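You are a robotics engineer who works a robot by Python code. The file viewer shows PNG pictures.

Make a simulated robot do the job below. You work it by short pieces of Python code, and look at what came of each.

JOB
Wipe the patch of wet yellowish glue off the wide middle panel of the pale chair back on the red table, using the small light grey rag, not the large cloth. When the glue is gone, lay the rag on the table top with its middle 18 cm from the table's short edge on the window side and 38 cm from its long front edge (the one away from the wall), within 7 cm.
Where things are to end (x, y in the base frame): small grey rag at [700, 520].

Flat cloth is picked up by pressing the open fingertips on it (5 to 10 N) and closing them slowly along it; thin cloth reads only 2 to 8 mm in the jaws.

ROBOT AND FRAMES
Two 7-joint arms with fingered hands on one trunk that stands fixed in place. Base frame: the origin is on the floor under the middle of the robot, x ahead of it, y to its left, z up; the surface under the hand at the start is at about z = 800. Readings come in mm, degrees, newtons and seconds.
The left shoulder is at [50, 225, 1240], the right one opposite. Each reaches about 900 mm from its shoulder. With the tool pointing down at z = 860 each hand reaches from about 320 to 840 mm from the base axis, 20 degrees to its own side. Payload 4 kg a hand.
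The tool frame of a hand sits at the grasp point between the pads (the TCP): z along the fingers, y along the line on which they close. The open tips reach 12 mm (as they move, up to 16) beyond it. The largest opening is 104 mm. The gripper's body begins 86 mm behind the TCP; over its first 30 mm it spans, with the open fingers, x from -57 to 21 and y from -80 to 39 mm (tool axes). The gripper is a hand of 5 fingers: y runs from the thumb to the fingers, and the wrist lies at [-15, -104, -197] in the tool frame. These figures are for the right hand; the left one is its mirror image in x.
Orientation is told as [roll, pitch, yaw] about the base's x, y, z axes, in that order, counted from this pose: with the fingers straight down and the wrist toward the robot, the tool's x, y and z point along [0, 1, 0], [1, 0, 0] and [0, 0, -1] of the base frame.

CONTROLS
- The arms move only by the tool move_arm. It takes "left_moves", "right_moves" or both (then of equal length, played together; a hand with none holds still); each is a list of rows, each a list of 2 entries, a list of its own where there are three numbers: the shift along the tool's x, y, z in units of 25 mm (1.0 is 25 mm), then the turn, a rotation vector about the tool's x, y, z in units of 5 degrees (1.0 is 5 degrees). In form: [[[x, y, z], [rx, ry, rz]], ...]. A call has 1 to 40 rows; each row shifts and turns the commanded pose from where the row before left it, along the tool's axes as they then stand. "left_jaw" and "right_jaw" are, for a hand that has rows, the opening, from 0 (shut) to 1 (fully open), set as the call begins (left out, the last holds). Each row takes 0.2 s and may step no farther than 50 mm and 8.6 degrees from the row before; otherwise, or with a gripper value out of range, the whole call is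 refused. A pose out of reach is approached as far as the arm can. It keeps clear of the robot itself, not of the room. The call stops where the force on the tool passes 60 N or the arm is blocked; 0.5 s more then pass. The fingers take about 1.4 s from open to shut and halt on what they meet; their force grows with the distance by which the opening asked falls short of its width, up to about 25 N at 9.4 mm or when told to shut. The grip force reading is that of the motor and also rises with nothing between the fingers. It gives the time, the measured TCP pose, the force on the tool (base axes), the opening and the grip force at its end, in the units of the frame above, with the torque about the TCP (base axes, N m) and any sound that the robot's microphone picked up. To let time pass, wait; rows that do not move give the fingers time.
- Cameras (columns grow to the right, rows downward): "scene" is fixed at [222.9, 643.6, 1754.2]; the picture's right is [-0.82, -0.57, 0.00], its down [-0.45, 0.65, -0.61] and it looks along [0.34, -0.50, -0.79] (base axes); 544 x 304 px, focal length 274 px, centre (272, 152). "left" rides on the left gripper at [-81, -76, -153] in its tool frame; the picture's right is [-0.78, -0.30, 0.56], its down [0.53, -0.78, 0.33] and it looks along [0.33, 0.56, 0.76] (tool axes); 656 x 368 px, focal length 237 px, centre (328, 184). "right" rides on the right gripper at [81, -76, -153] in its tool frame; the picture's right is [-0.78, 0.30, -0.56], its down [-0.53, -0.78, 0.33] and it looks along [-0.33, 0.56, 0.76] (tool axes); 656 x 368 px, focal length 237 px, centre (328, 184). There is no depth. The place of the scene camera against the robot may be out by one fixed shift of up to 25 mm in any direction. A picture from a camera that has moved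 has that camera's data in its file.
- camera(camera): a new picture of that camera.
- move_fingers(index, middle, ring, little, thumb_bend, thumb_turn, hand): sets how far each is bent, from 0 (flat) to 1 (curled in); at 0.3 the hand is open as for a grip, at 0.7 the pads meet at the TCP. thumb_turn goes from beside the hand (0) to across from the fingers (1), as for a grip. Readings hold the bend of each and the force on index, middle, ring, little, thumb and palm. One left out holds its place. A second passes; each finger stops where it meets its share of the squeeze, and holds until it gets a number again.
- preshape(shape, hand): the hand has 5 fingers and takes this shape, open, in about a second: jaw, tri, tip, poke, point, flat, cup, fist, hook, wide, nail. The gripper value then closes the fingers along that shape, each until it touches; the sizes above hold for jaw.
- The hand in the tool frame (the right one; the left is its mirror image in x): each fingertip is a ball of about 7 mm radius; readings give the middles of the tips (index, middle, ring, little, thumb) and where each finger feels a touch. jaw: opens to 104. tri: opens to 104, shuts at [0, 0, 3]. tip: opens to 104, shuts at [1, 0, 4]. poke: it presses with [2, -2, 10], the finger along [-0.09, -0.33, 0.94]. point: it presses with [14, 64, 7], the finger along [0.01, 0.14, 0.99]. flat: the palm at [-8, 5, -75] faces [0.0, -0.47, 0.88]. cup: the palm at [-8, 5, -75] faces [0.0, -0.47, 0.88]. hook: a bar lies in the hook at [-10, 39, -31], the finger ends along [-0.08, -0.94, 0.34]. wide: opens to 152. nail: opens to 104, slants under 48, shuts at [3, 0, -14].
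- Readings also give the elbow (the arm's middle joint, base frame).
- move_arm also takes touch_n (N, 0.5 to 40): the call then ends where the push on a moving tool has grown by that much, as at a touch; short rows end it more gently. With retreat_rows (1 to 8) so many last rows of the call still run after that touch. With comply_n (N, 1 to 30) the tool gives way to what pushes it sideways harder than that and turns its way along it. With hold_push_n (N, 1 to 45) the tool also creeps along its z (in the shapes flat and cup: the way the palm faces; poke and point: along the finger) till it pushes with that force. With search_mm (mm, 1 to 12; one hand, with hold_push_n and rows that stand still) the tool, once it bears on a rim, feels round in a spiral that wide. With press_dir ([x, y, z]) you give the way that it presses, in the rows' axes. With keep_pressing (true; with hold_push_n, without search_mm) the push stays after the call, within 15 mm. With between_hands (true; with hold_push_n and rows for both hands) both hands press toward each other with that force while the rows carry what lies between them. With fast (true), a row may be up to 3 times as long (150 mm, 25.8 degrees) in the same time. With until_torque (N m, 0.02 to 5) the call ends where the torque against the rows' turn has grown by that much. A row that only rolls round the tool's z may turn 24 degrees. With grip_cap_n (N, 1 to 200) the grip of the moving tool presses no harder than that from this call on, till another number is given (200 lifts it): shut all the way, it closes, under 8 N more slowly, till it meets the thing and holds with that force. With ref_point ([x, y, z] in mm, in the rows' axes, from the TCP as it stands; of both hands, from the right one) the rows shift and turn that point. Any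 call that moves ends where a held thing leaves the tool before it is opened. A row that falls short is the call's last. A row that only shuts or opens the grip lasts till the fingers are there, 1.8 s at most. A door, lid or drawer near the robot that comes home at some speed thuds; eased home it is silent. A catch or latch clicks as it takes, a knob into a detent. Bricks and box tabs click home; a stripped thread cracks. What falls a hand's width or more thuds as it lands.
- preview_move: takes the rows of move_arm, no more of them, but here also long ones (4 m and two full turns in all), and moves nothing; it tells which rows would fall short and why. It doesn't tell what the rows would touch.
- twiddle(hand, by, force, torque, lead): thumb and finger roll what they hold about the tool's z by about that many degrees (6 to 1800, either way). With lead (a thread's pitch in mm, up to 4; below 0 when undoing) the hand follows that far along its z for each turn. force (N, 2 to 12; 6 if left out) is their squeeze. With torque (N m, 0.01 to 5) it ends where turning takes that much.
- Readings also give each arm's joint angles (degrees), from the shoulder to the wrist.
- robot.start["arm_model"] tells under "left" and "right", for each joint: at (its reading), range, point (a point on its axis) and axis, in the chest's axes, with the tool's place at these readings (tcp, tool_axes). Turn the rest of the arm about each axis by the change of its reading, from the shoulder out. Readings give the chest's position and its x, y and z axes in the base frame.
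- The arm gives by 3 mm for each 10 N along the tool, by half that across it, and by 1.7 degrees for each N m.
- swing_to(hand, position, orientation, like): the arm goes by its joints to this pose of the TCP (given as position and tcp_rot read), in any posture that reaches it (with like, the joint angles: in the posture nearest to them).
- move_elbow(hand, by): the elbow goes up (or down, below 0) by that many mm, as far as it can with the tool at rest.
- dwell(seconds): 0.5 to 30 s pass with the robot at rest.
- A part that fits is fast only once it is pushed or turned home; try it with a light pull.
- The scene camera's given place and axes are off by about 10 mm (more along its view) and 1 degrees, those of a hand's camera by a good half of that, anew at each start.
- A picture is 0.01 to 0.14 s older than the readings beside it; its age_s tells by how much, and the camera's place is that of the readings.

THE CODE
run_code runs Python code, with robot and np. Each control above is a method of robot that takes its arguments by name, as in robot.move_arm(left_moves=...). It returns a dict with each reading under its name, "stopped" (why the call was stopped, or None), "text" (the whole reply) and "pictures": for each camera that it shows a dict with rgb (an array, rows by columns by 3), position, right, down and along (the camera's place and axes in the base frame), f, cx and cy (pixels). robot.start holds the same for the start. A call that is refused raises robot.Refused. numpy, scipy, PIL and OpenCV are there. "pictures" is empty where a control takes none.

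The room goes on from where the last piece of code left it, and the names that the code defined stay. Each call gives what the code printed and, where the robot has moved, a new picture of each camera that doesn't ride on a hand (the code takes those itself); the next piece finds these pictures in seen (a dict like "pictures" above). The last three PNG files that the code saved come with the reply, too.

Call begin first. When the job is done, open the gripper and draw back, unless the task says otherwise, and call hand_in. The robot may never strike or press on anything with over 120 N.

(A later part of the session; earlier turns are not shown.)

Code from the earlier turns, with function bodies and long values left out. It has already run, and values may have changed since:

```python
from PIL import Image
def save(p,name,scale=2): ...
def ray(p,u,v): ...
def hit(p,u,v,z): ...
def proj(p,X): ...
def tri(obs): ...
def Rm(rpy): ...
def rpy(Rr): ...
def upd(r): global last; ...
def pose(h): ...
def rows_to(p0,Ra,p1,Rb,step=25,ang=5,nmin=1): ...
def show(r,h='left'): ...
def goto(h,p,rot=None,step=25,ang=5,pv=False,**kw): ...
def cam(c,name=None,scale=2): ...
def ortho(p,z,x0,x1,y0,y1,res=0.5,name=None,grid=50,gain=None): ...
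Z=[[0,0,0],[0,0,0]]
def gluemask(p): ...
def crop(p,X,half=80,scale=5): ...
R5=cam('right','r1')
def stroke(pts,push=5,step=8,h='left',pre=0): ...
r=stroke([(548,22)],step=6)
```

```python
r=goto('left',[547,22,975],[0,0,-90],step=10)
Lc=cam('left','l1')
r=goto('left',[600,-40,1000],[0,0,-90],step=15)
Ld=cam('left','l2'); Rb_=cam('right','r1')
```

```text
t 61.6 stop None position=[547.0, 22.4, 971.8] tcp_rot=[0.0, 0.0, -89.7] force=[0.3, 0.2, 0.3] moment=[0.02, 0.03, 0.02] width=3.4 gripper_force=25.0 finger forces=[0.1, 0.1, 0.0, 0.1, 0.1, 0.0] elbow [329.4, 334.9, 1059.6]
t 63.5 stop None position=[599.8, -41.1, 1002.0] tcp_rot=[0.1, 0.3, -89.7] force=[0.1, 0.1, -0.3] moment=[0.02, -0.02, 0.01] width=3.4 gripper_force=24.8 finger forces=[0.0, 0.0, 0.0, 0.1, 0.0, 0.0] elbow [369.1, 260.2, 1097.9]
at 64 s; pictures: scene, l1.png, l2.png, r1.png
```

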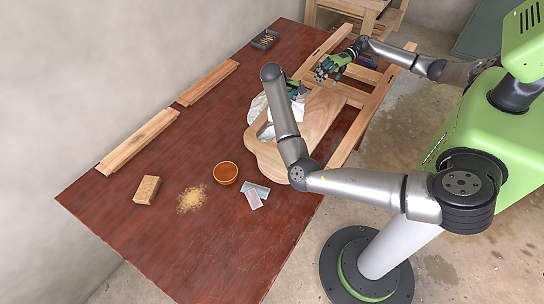

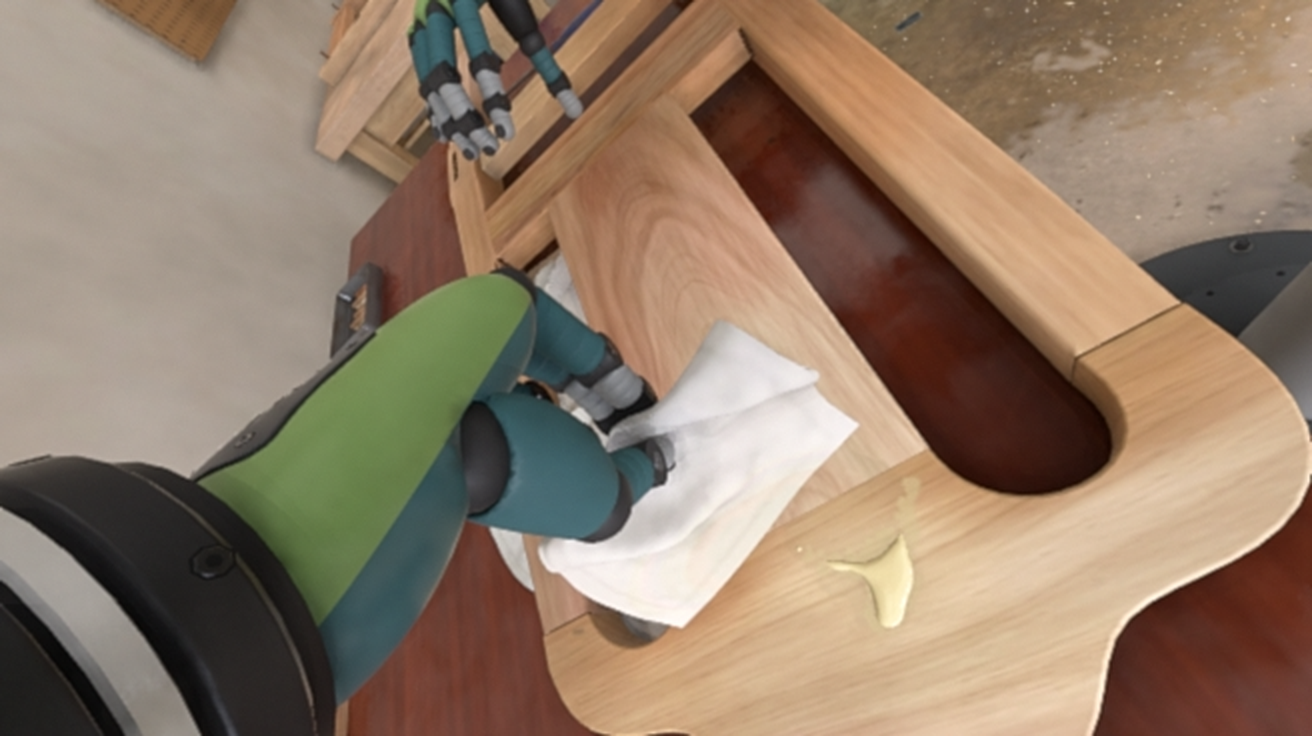

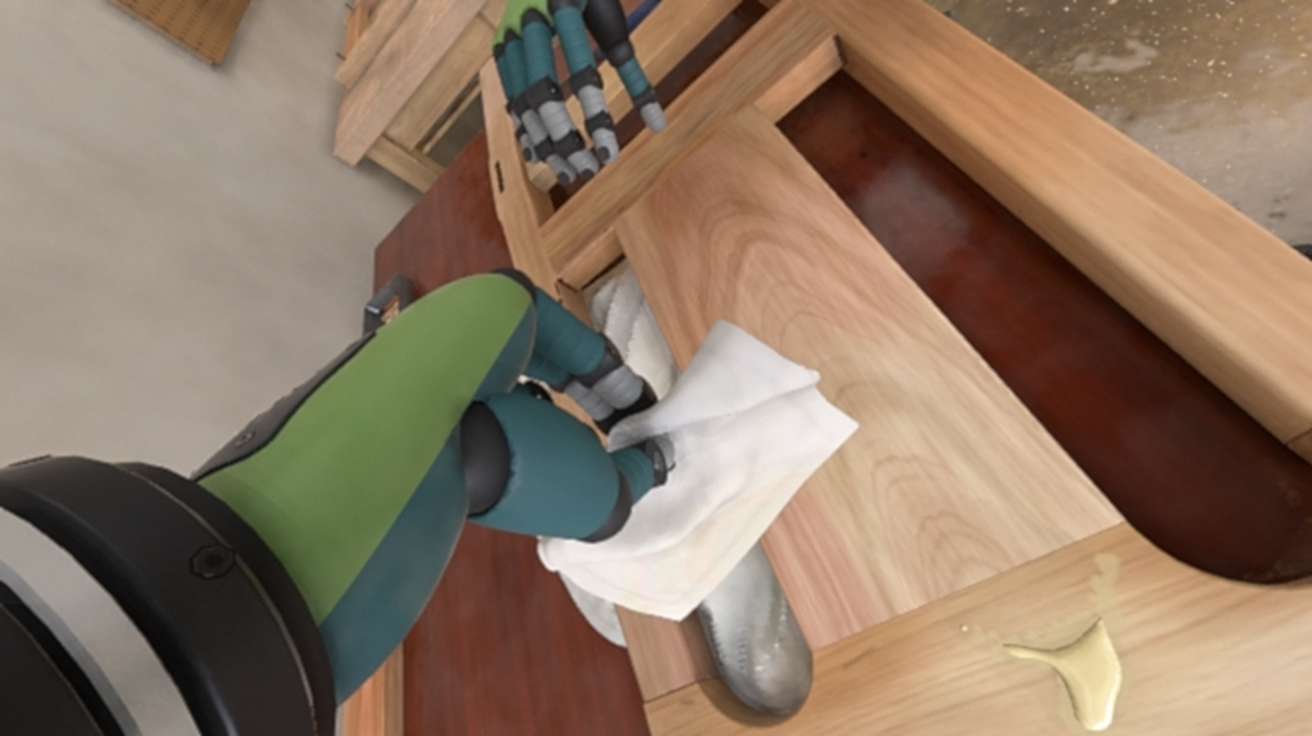

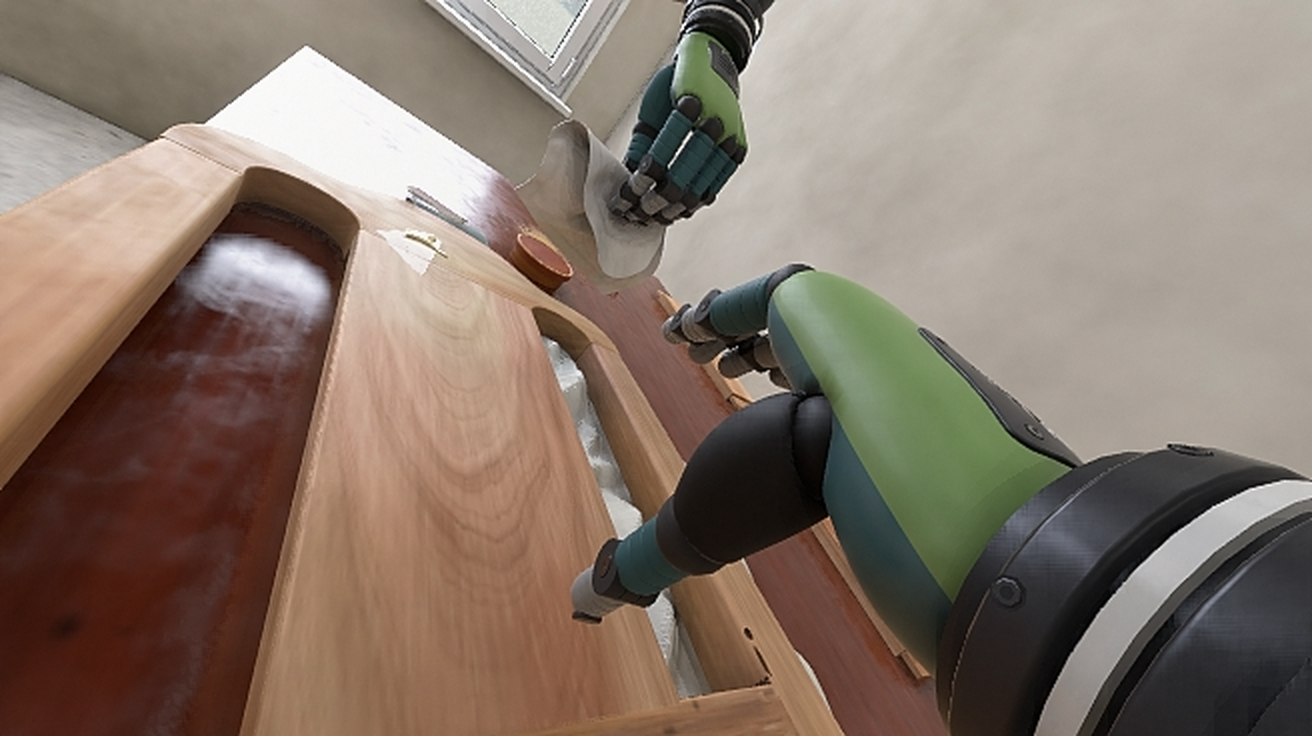

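```python
a=ortho(Lc,843,420,660,-80,190); b=ortho(Rb_,843,420,660,-80,190)
Image.fromarray(np.hstack([a,b])).save('o.png')
for u,v in [(830,565),(902,535),(890,628),(910,485),(800,549),(885,580),(925,450),(1110,640)]: print(hit(Lc,u/2,v/2,843).round())
```

```text
[535.  67. 843.]
[495.  67. 843.]
[522. 102. 843.]
[479.  48. 843.]
[547.  54. 843.]
[513.  83. 843.]
[463.  35. 843.]
[446. 131. 843.]
at 64 s; pictures: o.png
```

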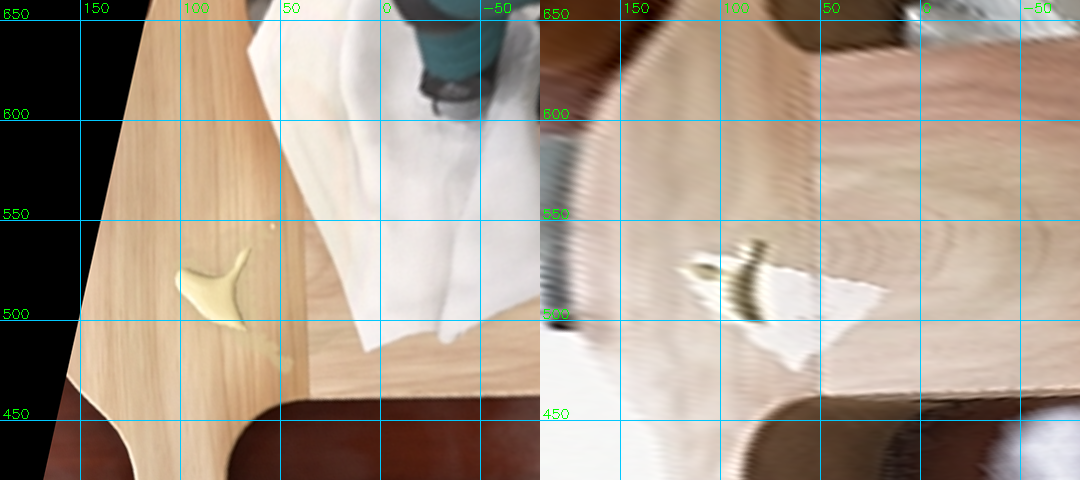

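```python
r=goto('left',[512,86,985],[0,0,-90],step=15)
r=goto('left',[512,86,875],[0,0,-90],step=10)
r=upd(robot.move_arm(left_moves=[[[0,0,0.1],[0,0,0]]]*14,touch_n=4)); show(r)
Le=cam('left','l1')
r=stroke([],pre=20,push=6)
Lf=cam('left','l2'); Rc_=cam('right','r1')
```

```text
t 67.3 stop None position=[512.8, 87.3, 983.7] tcp_rot=[-0.1, 0.1, -90.2] force=[-0.3, 0.2, -0.2] moment=[0.03, -0.01, 0.0] width=3.4 gripper_force=25.3 finger forces=[0.0, 0.1, 0.1, 0.0, 0.1, 0.0] elbow [293.9, 390.9, 1056.0]
t 70.0 stop None position=[510.6, 86.9, 875.3] tcp_rot=[-0.1, 0.1, -90.2] force=[0.1, -1.3, 0.3] moment=[0.02, -0.02, -0.01] width=3.4 gripper_force=24.9 finger forces=[0.0, 0.0, 0.0, 0.0, 0.0, 0.1] elbow [267.3, 389.9, 1017.6]
t 72.9 stop stopped in row 12 (left hand): the force on the tool changed by as much as was asked; the commanded pose now lies on the row's line, as far along as the tool got position=[511.6, 85.6, 850.7] tcp_rot=[-0.1, 0.1, -90.2] force=[0.1, 1.1, 2.1] moment=[0.0, 0.01, 0.02] width=3.4 gripper_force=25.2 finger forces=[0.0, 0.0, 0.1, 0.0, 0.0, 0.0] elbow [260.5, 385.2, 1009.0]
t 77.4 stop None position=[511.8, 85.5, 850.5] tcp_rot=[-0.2, -0.1, -90.2] force=[-0.1, 1.0, 5.7] moment=[-0.03, 0.0, -0.02] width=3.6 gripper_force=25.4 finger forces=[0.7, 0.0, 0.0, 0.1, 0.1, 0.0] elbow [260.5, 385.2, 1009.0]
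at 77 s; pictures: scene, l1.png, l2.png, r1.png
```

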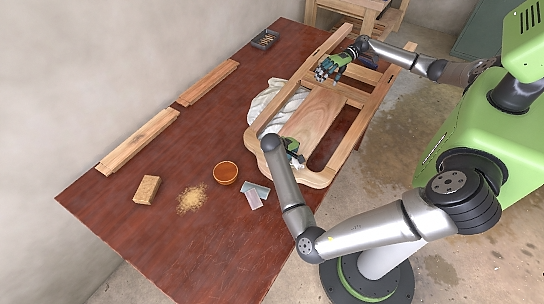

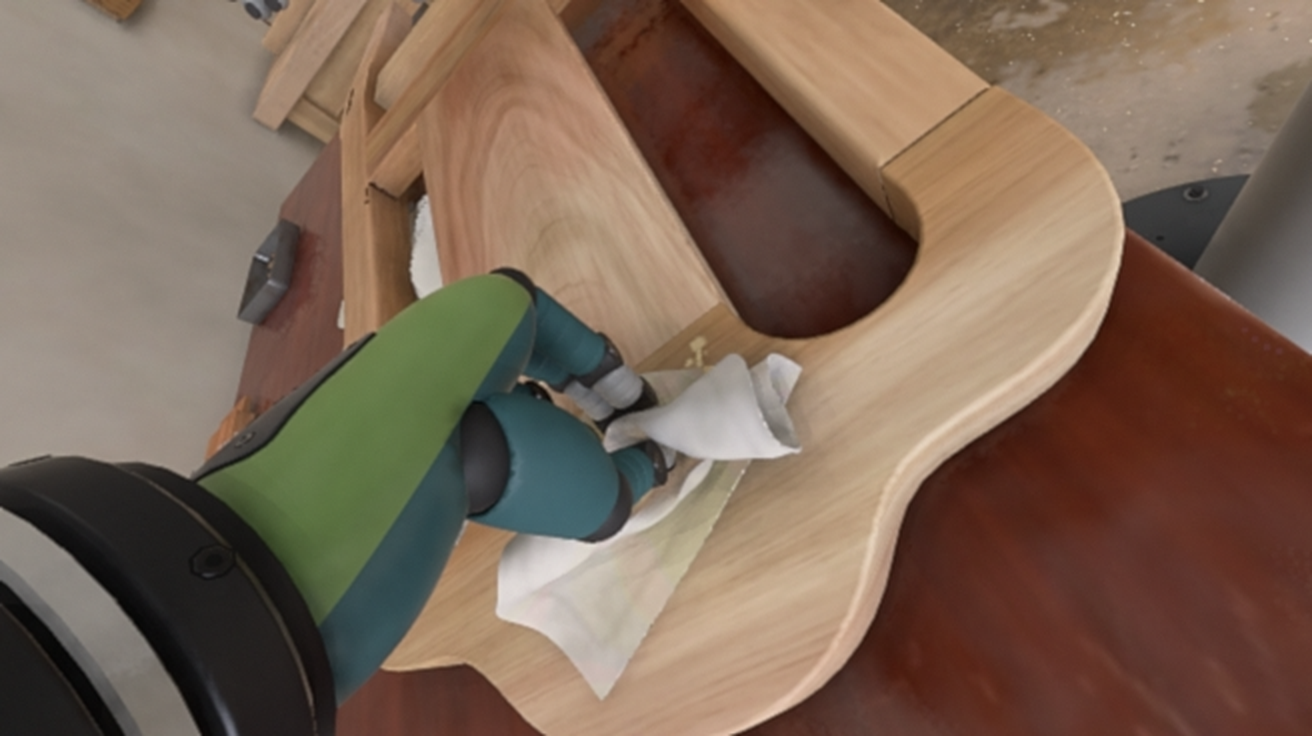

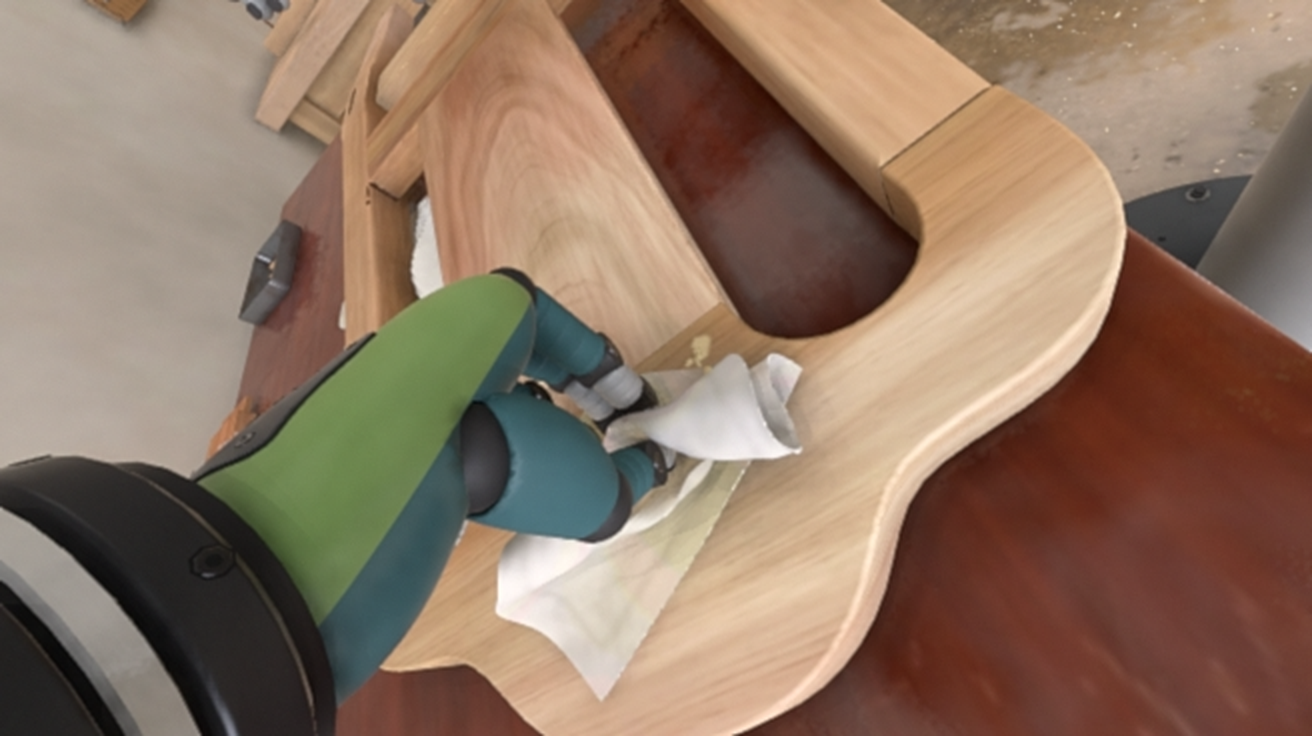

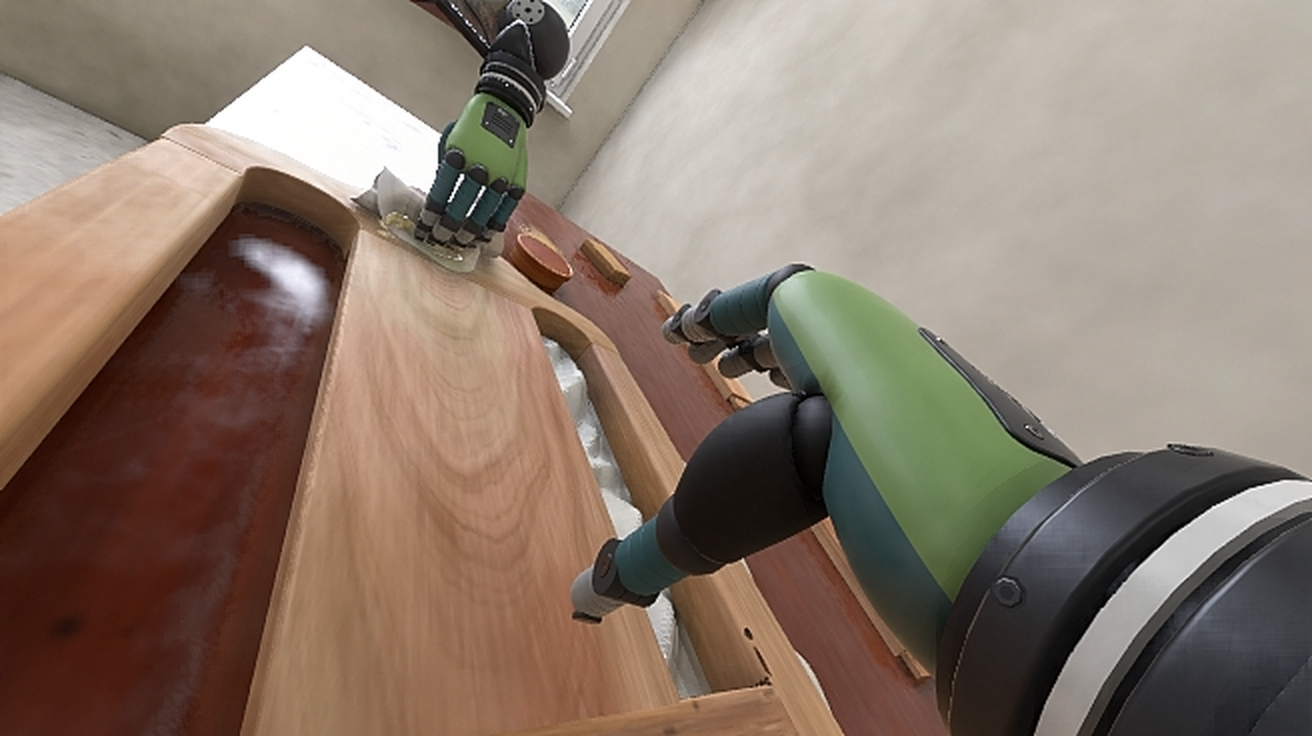

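```python
def circ(cx,cy,rad,n=16,turns=2,ph=0):
    return [(cx+rad*np.cos(ph+2*np.pi*i/n),cy+rad*np.sin(ph+2*np.pi*i/n)) for i in range(n*turns+1)]
r=stroke(circ(510,82,10),push=6,step=6)
Lg=cam('left','l1')
r=stroke([(490,62)]+circ(492,56,9,ph=np.pi/2,turns=1),push=6,step=4)
r=stroke([(510,20)],push=6,step=3)
Lh=cam('left','l2'); Rd_=cam('right','r1')
```

```text
t 84.6 stop None position=[519.9, 79.9, 850.9] tcp_rot=[0.0, -0.5, -90.2] force=[-1.1, -1.2, 3.4] moment=[-0.08, -0.02, 0.0] width=3.5 gripper_force=25.0 finger forces=[0.3, 0.0, 0.1, 0.0, 0.0, 0.0] elbow [269.4, 377.0, 1011.1]
t 90.8 stop None position=[494.3, 66.7, 851.9] tcp_rot=[0.2, -0.3, -90.1] force=[1.4, -1.2, 5.7] moment=[-0.1, 0.0, 0.03] width=3.5 gripper_force=24.3 finger forces=[0.9, 0.1, 0.0, 0.0, 0.0, 0.0] elbow [253.9, 381.7, 1005.7]
t 94.6 stop None position=[507.7, 22.6, 853.7] tcp_rot=[0.0, -0.3, -90.2] force=[-1.8, 2.6, 7.0] moment=[-0.07, 0.01, 0.0] width=3.5 gripper_force=25.7 finger forces=[1.0, 0.0, 0.0, 0.1, 0.0, 0.0] elbow [277.9, 345.1, 1001.9]
at 95 s; pictures: scene, l1.png, l2.png, r1.png
```

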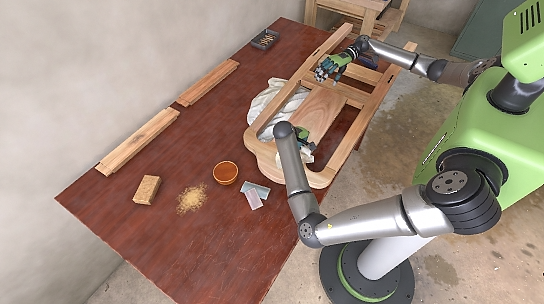

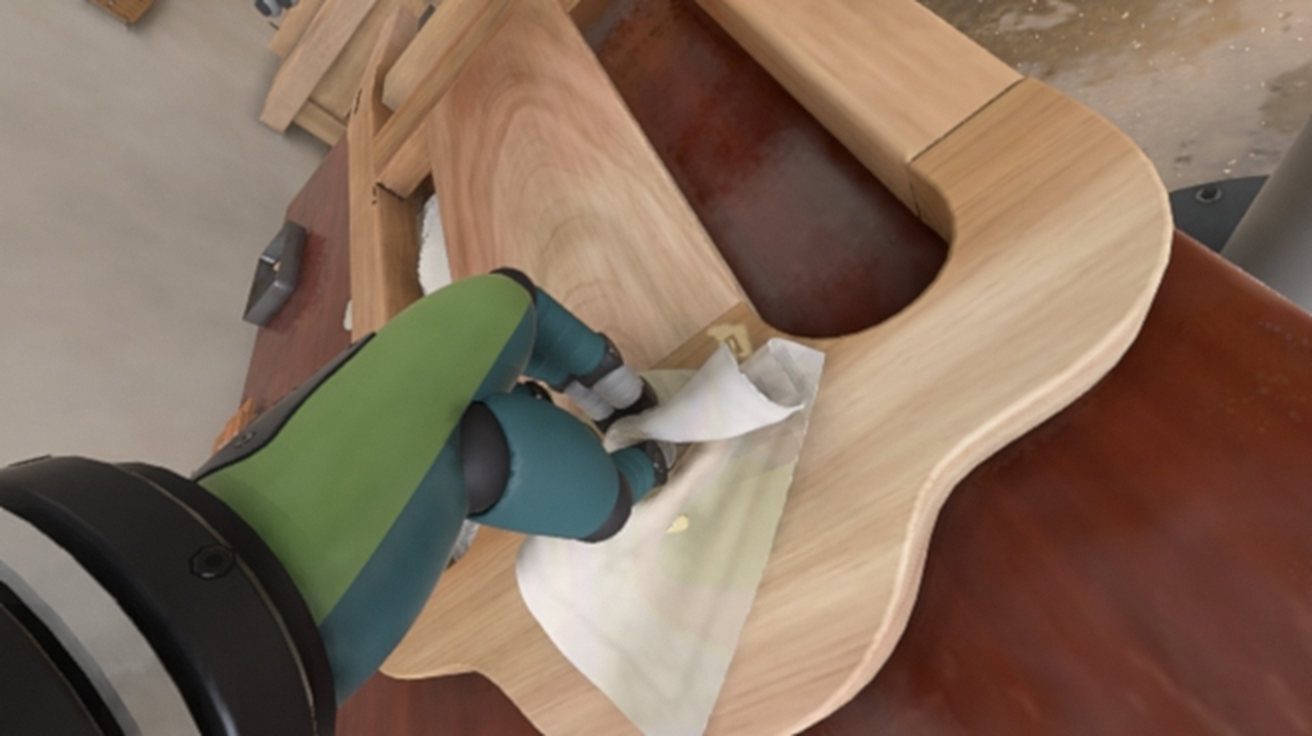

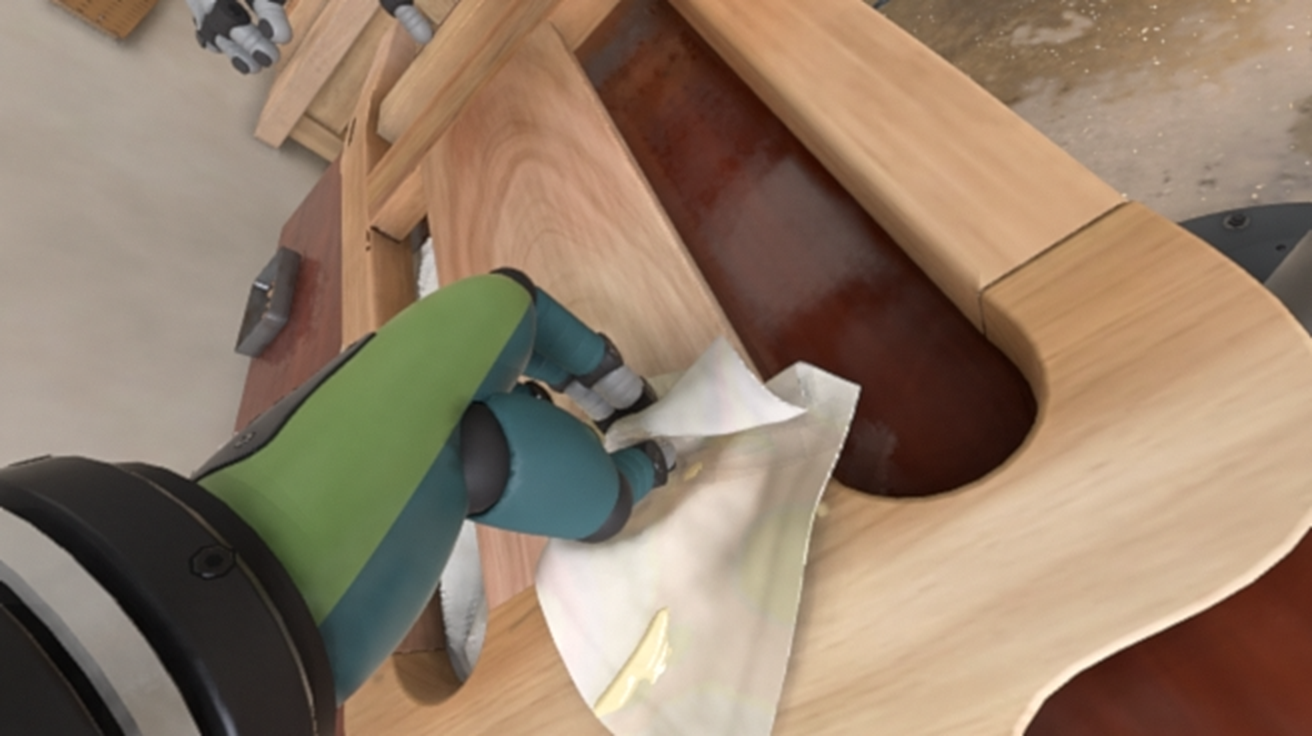

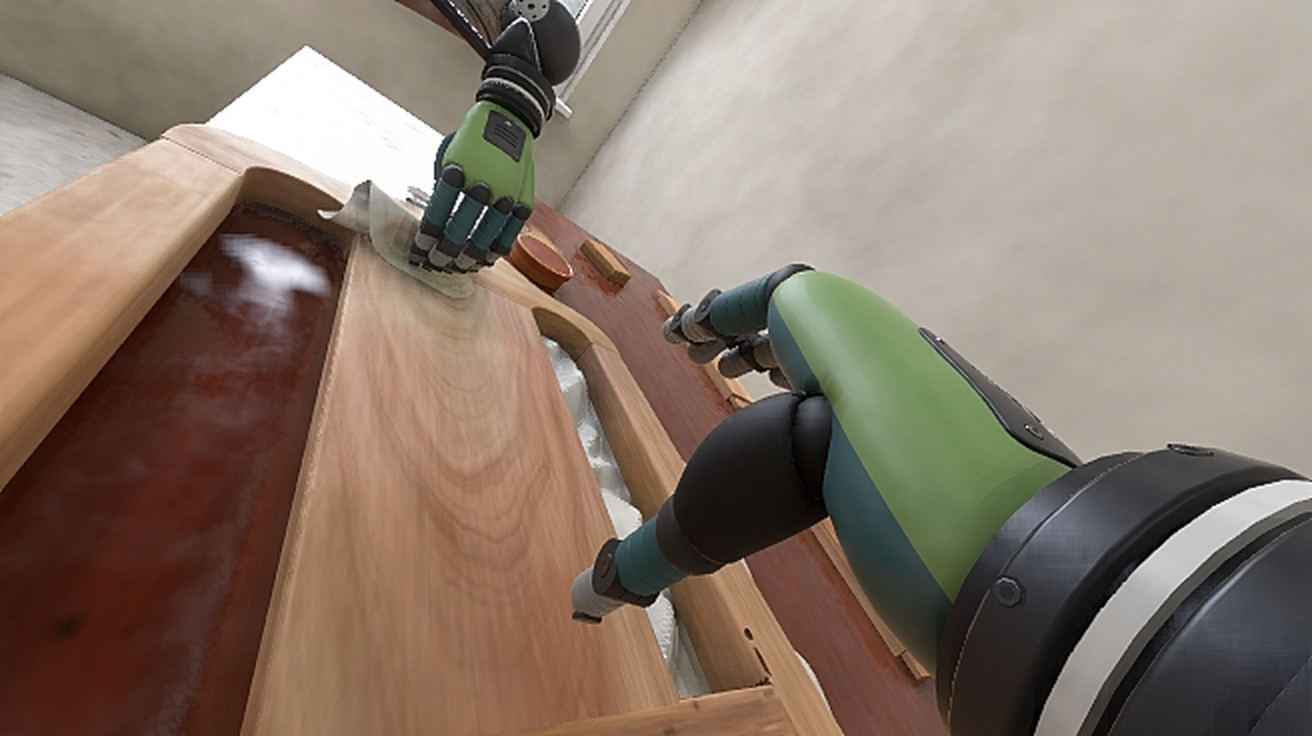

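```python
def inspect():
    p0,_=pose('left')
    goto('left',[p0[0],p0[1],975],[0,0,-90],step=10)
    goto('left',[610,20,1005],[0,0,-90],step=15)
    a=cam('left','l1'); b=cam('right','r1')
    Image.fromarray(np.hstack([ortho(a,841,420,660,-80,190),ortho(b,845,420,660,-80,190)])).save('o.png')
    return a,b
Li,Ri=inspect()
```

```text
t 98.5 stop None position=[507.7, 22.5, 971.1] tcp_rot=[0.1, -0.1, -89.8] force=[-0.4, 0.1, 0.2] moment=[0.01, 0.04, 0.01] width=3.5 gripper_force=25.0 finger forces=[0.1, 0.0, 0.0, 0.1, 0.1, 0.0] elbow [312.8, 349.2, 1046.5]
t 100.5 stop None position=[609.3, 18.4, 1004.7] tcp_rot=[0.1, 0.2, -89.7] force=[0.1, -0.3, 0.4] moment=[-0.04, -0.01, 0.0] width=3.5 gripper_force=24.7 finger forces=[0.0, 0.0, 0.1, 0.0, 0.0, 0.0] elbow [360.7, 299.1, 1098.4]
at 101 s; pictures: scene, l1.png, r1.png, o.png
```

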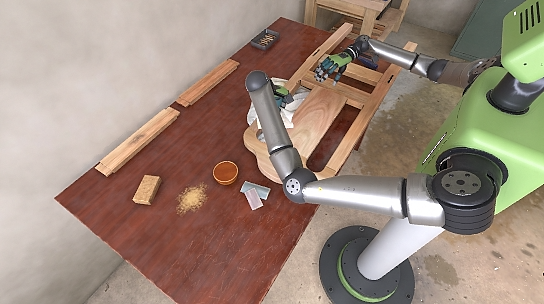

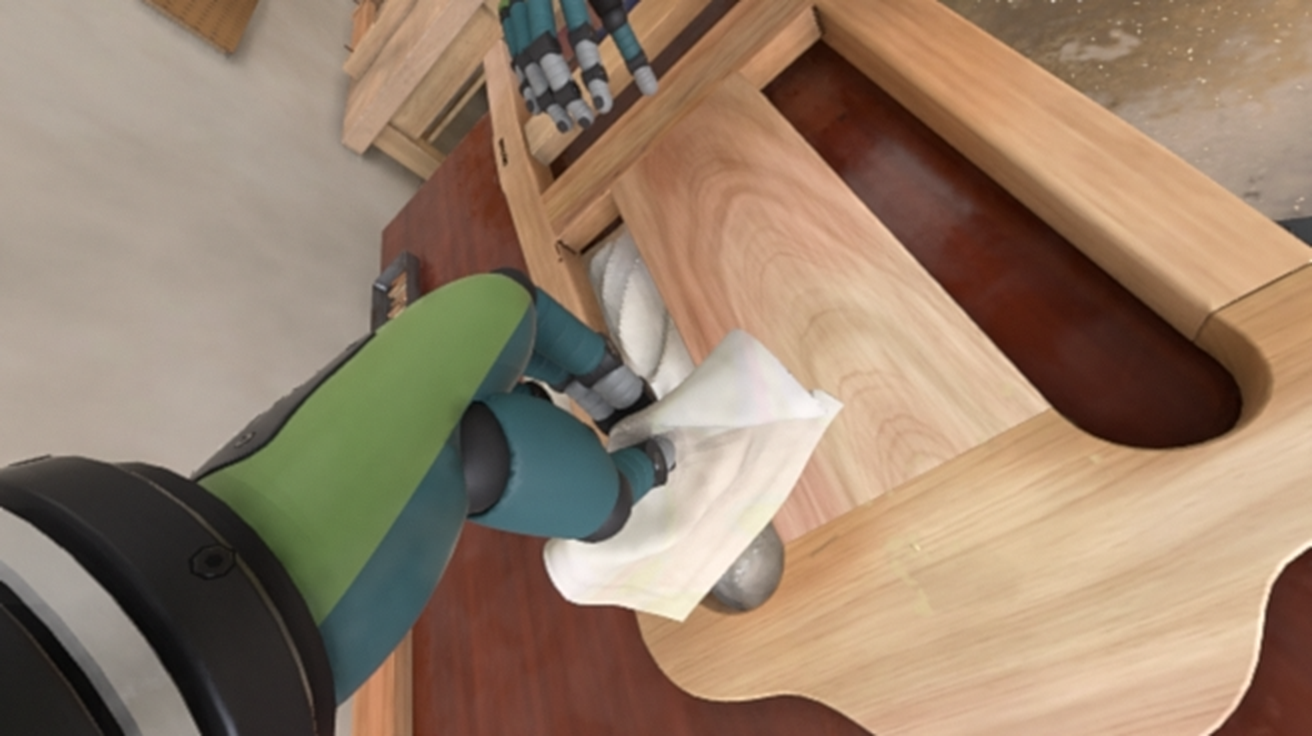

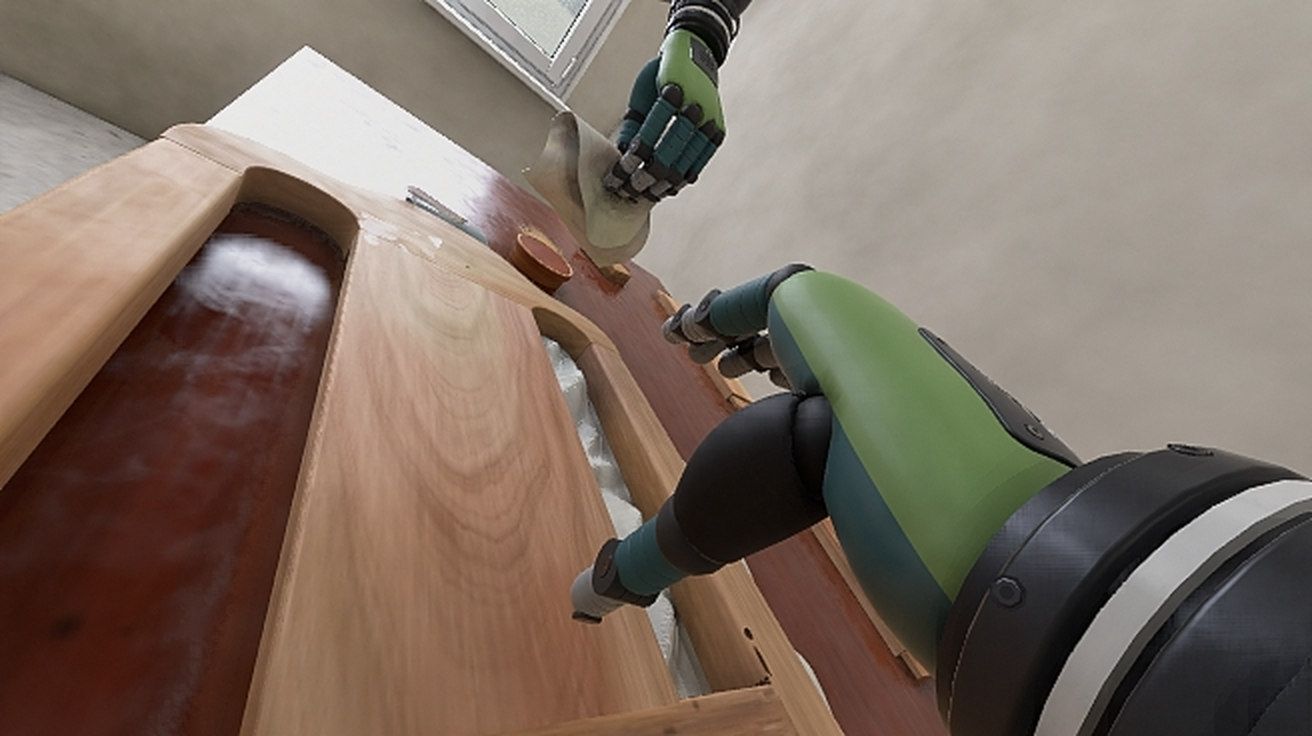

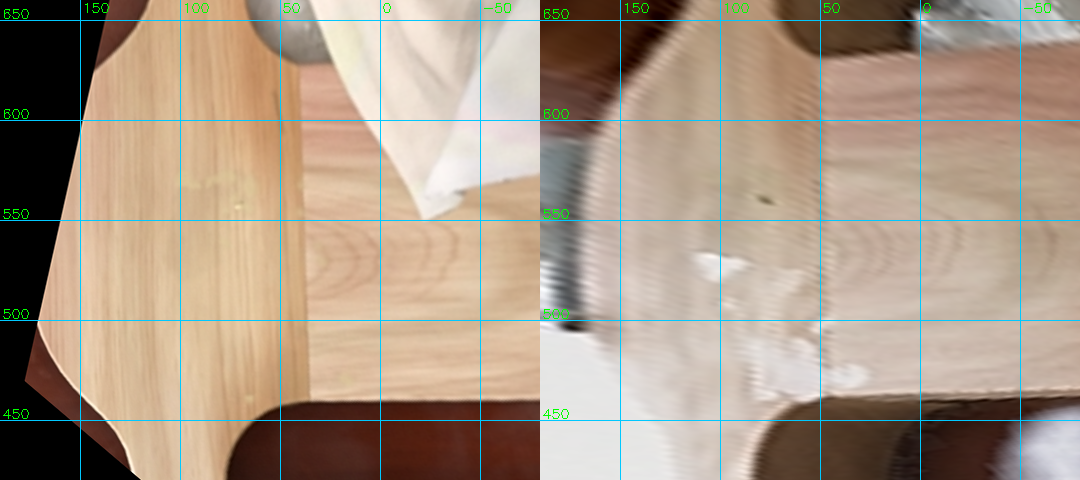

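```python
def land(x,y,z=875):
    goto('left',[x,y,985],[0,0,-90],step=15)
    goto('left',[x,y,z],[0,0,-90],step=10)
    r=upd(robot.move_arm(left_moves=[[[0,0,0.1],[0,0,0]]]*14,touch_n=4)); show(r)
    stroke([],pre=5,push=7)
land(562,85)
stroke(circ(560,82,12),push=7,step=6)
stroke([(575,108),(490,108)],push=7,step=4)
stroke([(480,90),(575,90)],push=7,step=4)
Lj=cam('left','l2')
stroke([(575,73),(476,73)],push=7,step=4)
stroke([(476,57),(575,57)],push=7,step=4)
stroke([(575,40),(477,40)],push=7,step=4)
stroke([(477,24),(565,24)],push=7,step=4)
Li,Ri=inspect()
```

```text
t 103.1 stop None position=[564.2, 86.0, 984.8] tcp_rot=[-0.1, -0.1, -90.3] force=[-0.1, -0.7, -0.5] moment=[-0.03, 0.03, 0.02] width=3.5 gripper_force=25.3 finger forces=[0.0, 0.0, 0.0, 0.0, 0.0, 0.0] elbow [321.1, 364.5, 1065.5]
t 105.8 stop None position=[560.5, 84.7, 876.1] tcp_rot=[-0.2, -0.1, -90.3] force=[-0.6, -0.1, -0.1] moment=[0.01, 0.02, 0.02] width=3.5 gripper_force=24.4 finger forces=[0.1, 0.0, 0.1, 0.0, 0.0, 0.1] elbow [293.0, 353.9, 1025.5]
t 108.8 stop stopped in row 12 (left hand): the force on the tool changed by as much as was asked; the commanded pose now lies on the row's line, as far along as the tool got position=[560.6, 84.4, 851.0] tcp_rot=[-0.2, -0.1, -90.3] force=[0.2, 0.0, 1.4] moment=[-0.03, 0.02, 0.02] width=3.5 gripper_force=25.1 finger forces=[0.1, 0.0, 0.1, 0.1, 0.0, 0.0] elbow [288.8, 352.1, 1018.0]
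t 110.1 stop None position=[560.9, 84.1, 850.7] tcp_rot=[0.0, -0.3, -90.3] force=[-0.5, 0.5, 5.6] moment=[-0.02, 0.0, -0.02] width=3.5 gripper_force=25.4 finger forces=[0.4, 0.1, 0.0, 0.0, 0.0, 0.0] elbow [288.8, 352.1, 1018.0]
t 117.3 stop None position=[571.4, 81.0, 850.1] tcp_rot=[0.0, 0.0, -89.9] force=[-0.2, -2.2, 6.7] moment=[-0.1, -0.01, -0.01] width=3.5 gripper_force=25.3 finger forces=[1.1, 0.1, 0.0, 0.0, 0.0, 0.0] elbow [296.5, 343.9, 1021.4]
t 123.6 stop None position=[491.1, 109.5, 848.3] tcp_rot=[0.2, 0.1, -89.7] force=[2.7, 1.2, 6.7] moment=[-0.07, -0.01, 0.03] width=3.5 gripper_force=24.9 finger forces=[2.0, 0.1, 0.1, 0.0, 0.1, 0.1] elbow [235.5, 398.5, 999.7]
t 130.0 stop None position=[573.2, 89.0, 850.4] tcp_rot=[-0.2, 0.1, -89.9] force=[-2.6, -0.1, 5.8] moment=[-0.07, 0.03, -0.01] width=3.5 gripper_force=24.9 finger forces=[0.9, 0.1, 0.0, 0.0, 0.0, 0.0] elbow [296.9, 343.4, 1021.7]
t 137.0 stop None position=[478.2, 73.5, 851.1] tcp_rot=[0.3, -0.2, -89.8] force=[4.5, 0.5, 6.7] moment=[-0.06, -0.02, 0.03] width=3.5 gripper_force=25.0 finger forces=[1.9, 0.0, 0.1, 0.1, 0.1, 0.0] elbow [241.8, 384.9, 992.5]
t 143.4 stop None position=[572.8, 58.7, 852.0] tcp_rot=[-0.1, -0.2, -90.2] force=[-1.9, 0.7, 5.6] moment=[-0.05, 0.07, -0.01] width=3.4 gripper_force=25.1 finger forces=[1.1, 0.0, 0.0, 0.0, 0.1, 0.1] elbow [302.5, 326.6, 1018.5]
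t 149.9 stop None position=[480.9, 38.8, 852.7] tcp_rot=[0.2, -0.2, -89.8] force=[2.7, 0.1, 6.2] moment=[-0.09, 0.0, 0.06] width=3.4 gripper_force=24.7 finger forces=[2.1, 0.0, 0.1, 0.1, 0.0, 0.1] elbow [249.8, 363.0, 984.4]
t 155.6 stop None position=[562.1, 24.3, 853.6] tcp_rot=[-0.2, -0.2, -89.9] force=[-3.0, 0.8, 7.8] moment=[-0.07, 0.06, -0.04] width=3.4 gripper_force=25.0 finger forces=[2.0, 0.0, 0.1, 0.0, 0.1, 0.0] elbow [306.2, 309.5, 1013.4]
t 158.7 stop None position=[561.7, 25.2, 970.7] tcp_rot=[0.4, 0.4, -89.9] force=[-0.1, -1.0, -0.2] moment=[0.0, -0.03, -0.01] width=3.4 gripper_force=24.9 finger forces=[0.0, 0.0, 0.0, 0.0, 0.1, 0.1] elbow [330.6, 318.2, 1051.7]
t 160.0 stop None position=[611.8, 18.4, 1004.9] tcp_rot=[-0.3, 0.1, -90.0] force=[0.0, 0.6, -0.6] moment=[0.0, 0.02, 0.02] width=3.4 gripper_force=24.9 finger forces=[0.0, 0.0, 0.0, 0.1, 0.0, 0.0] elbow [359.3, 287.2, 1092.9]
at 161 s; pictures: scene, l1.png, r1.png, o.png
```

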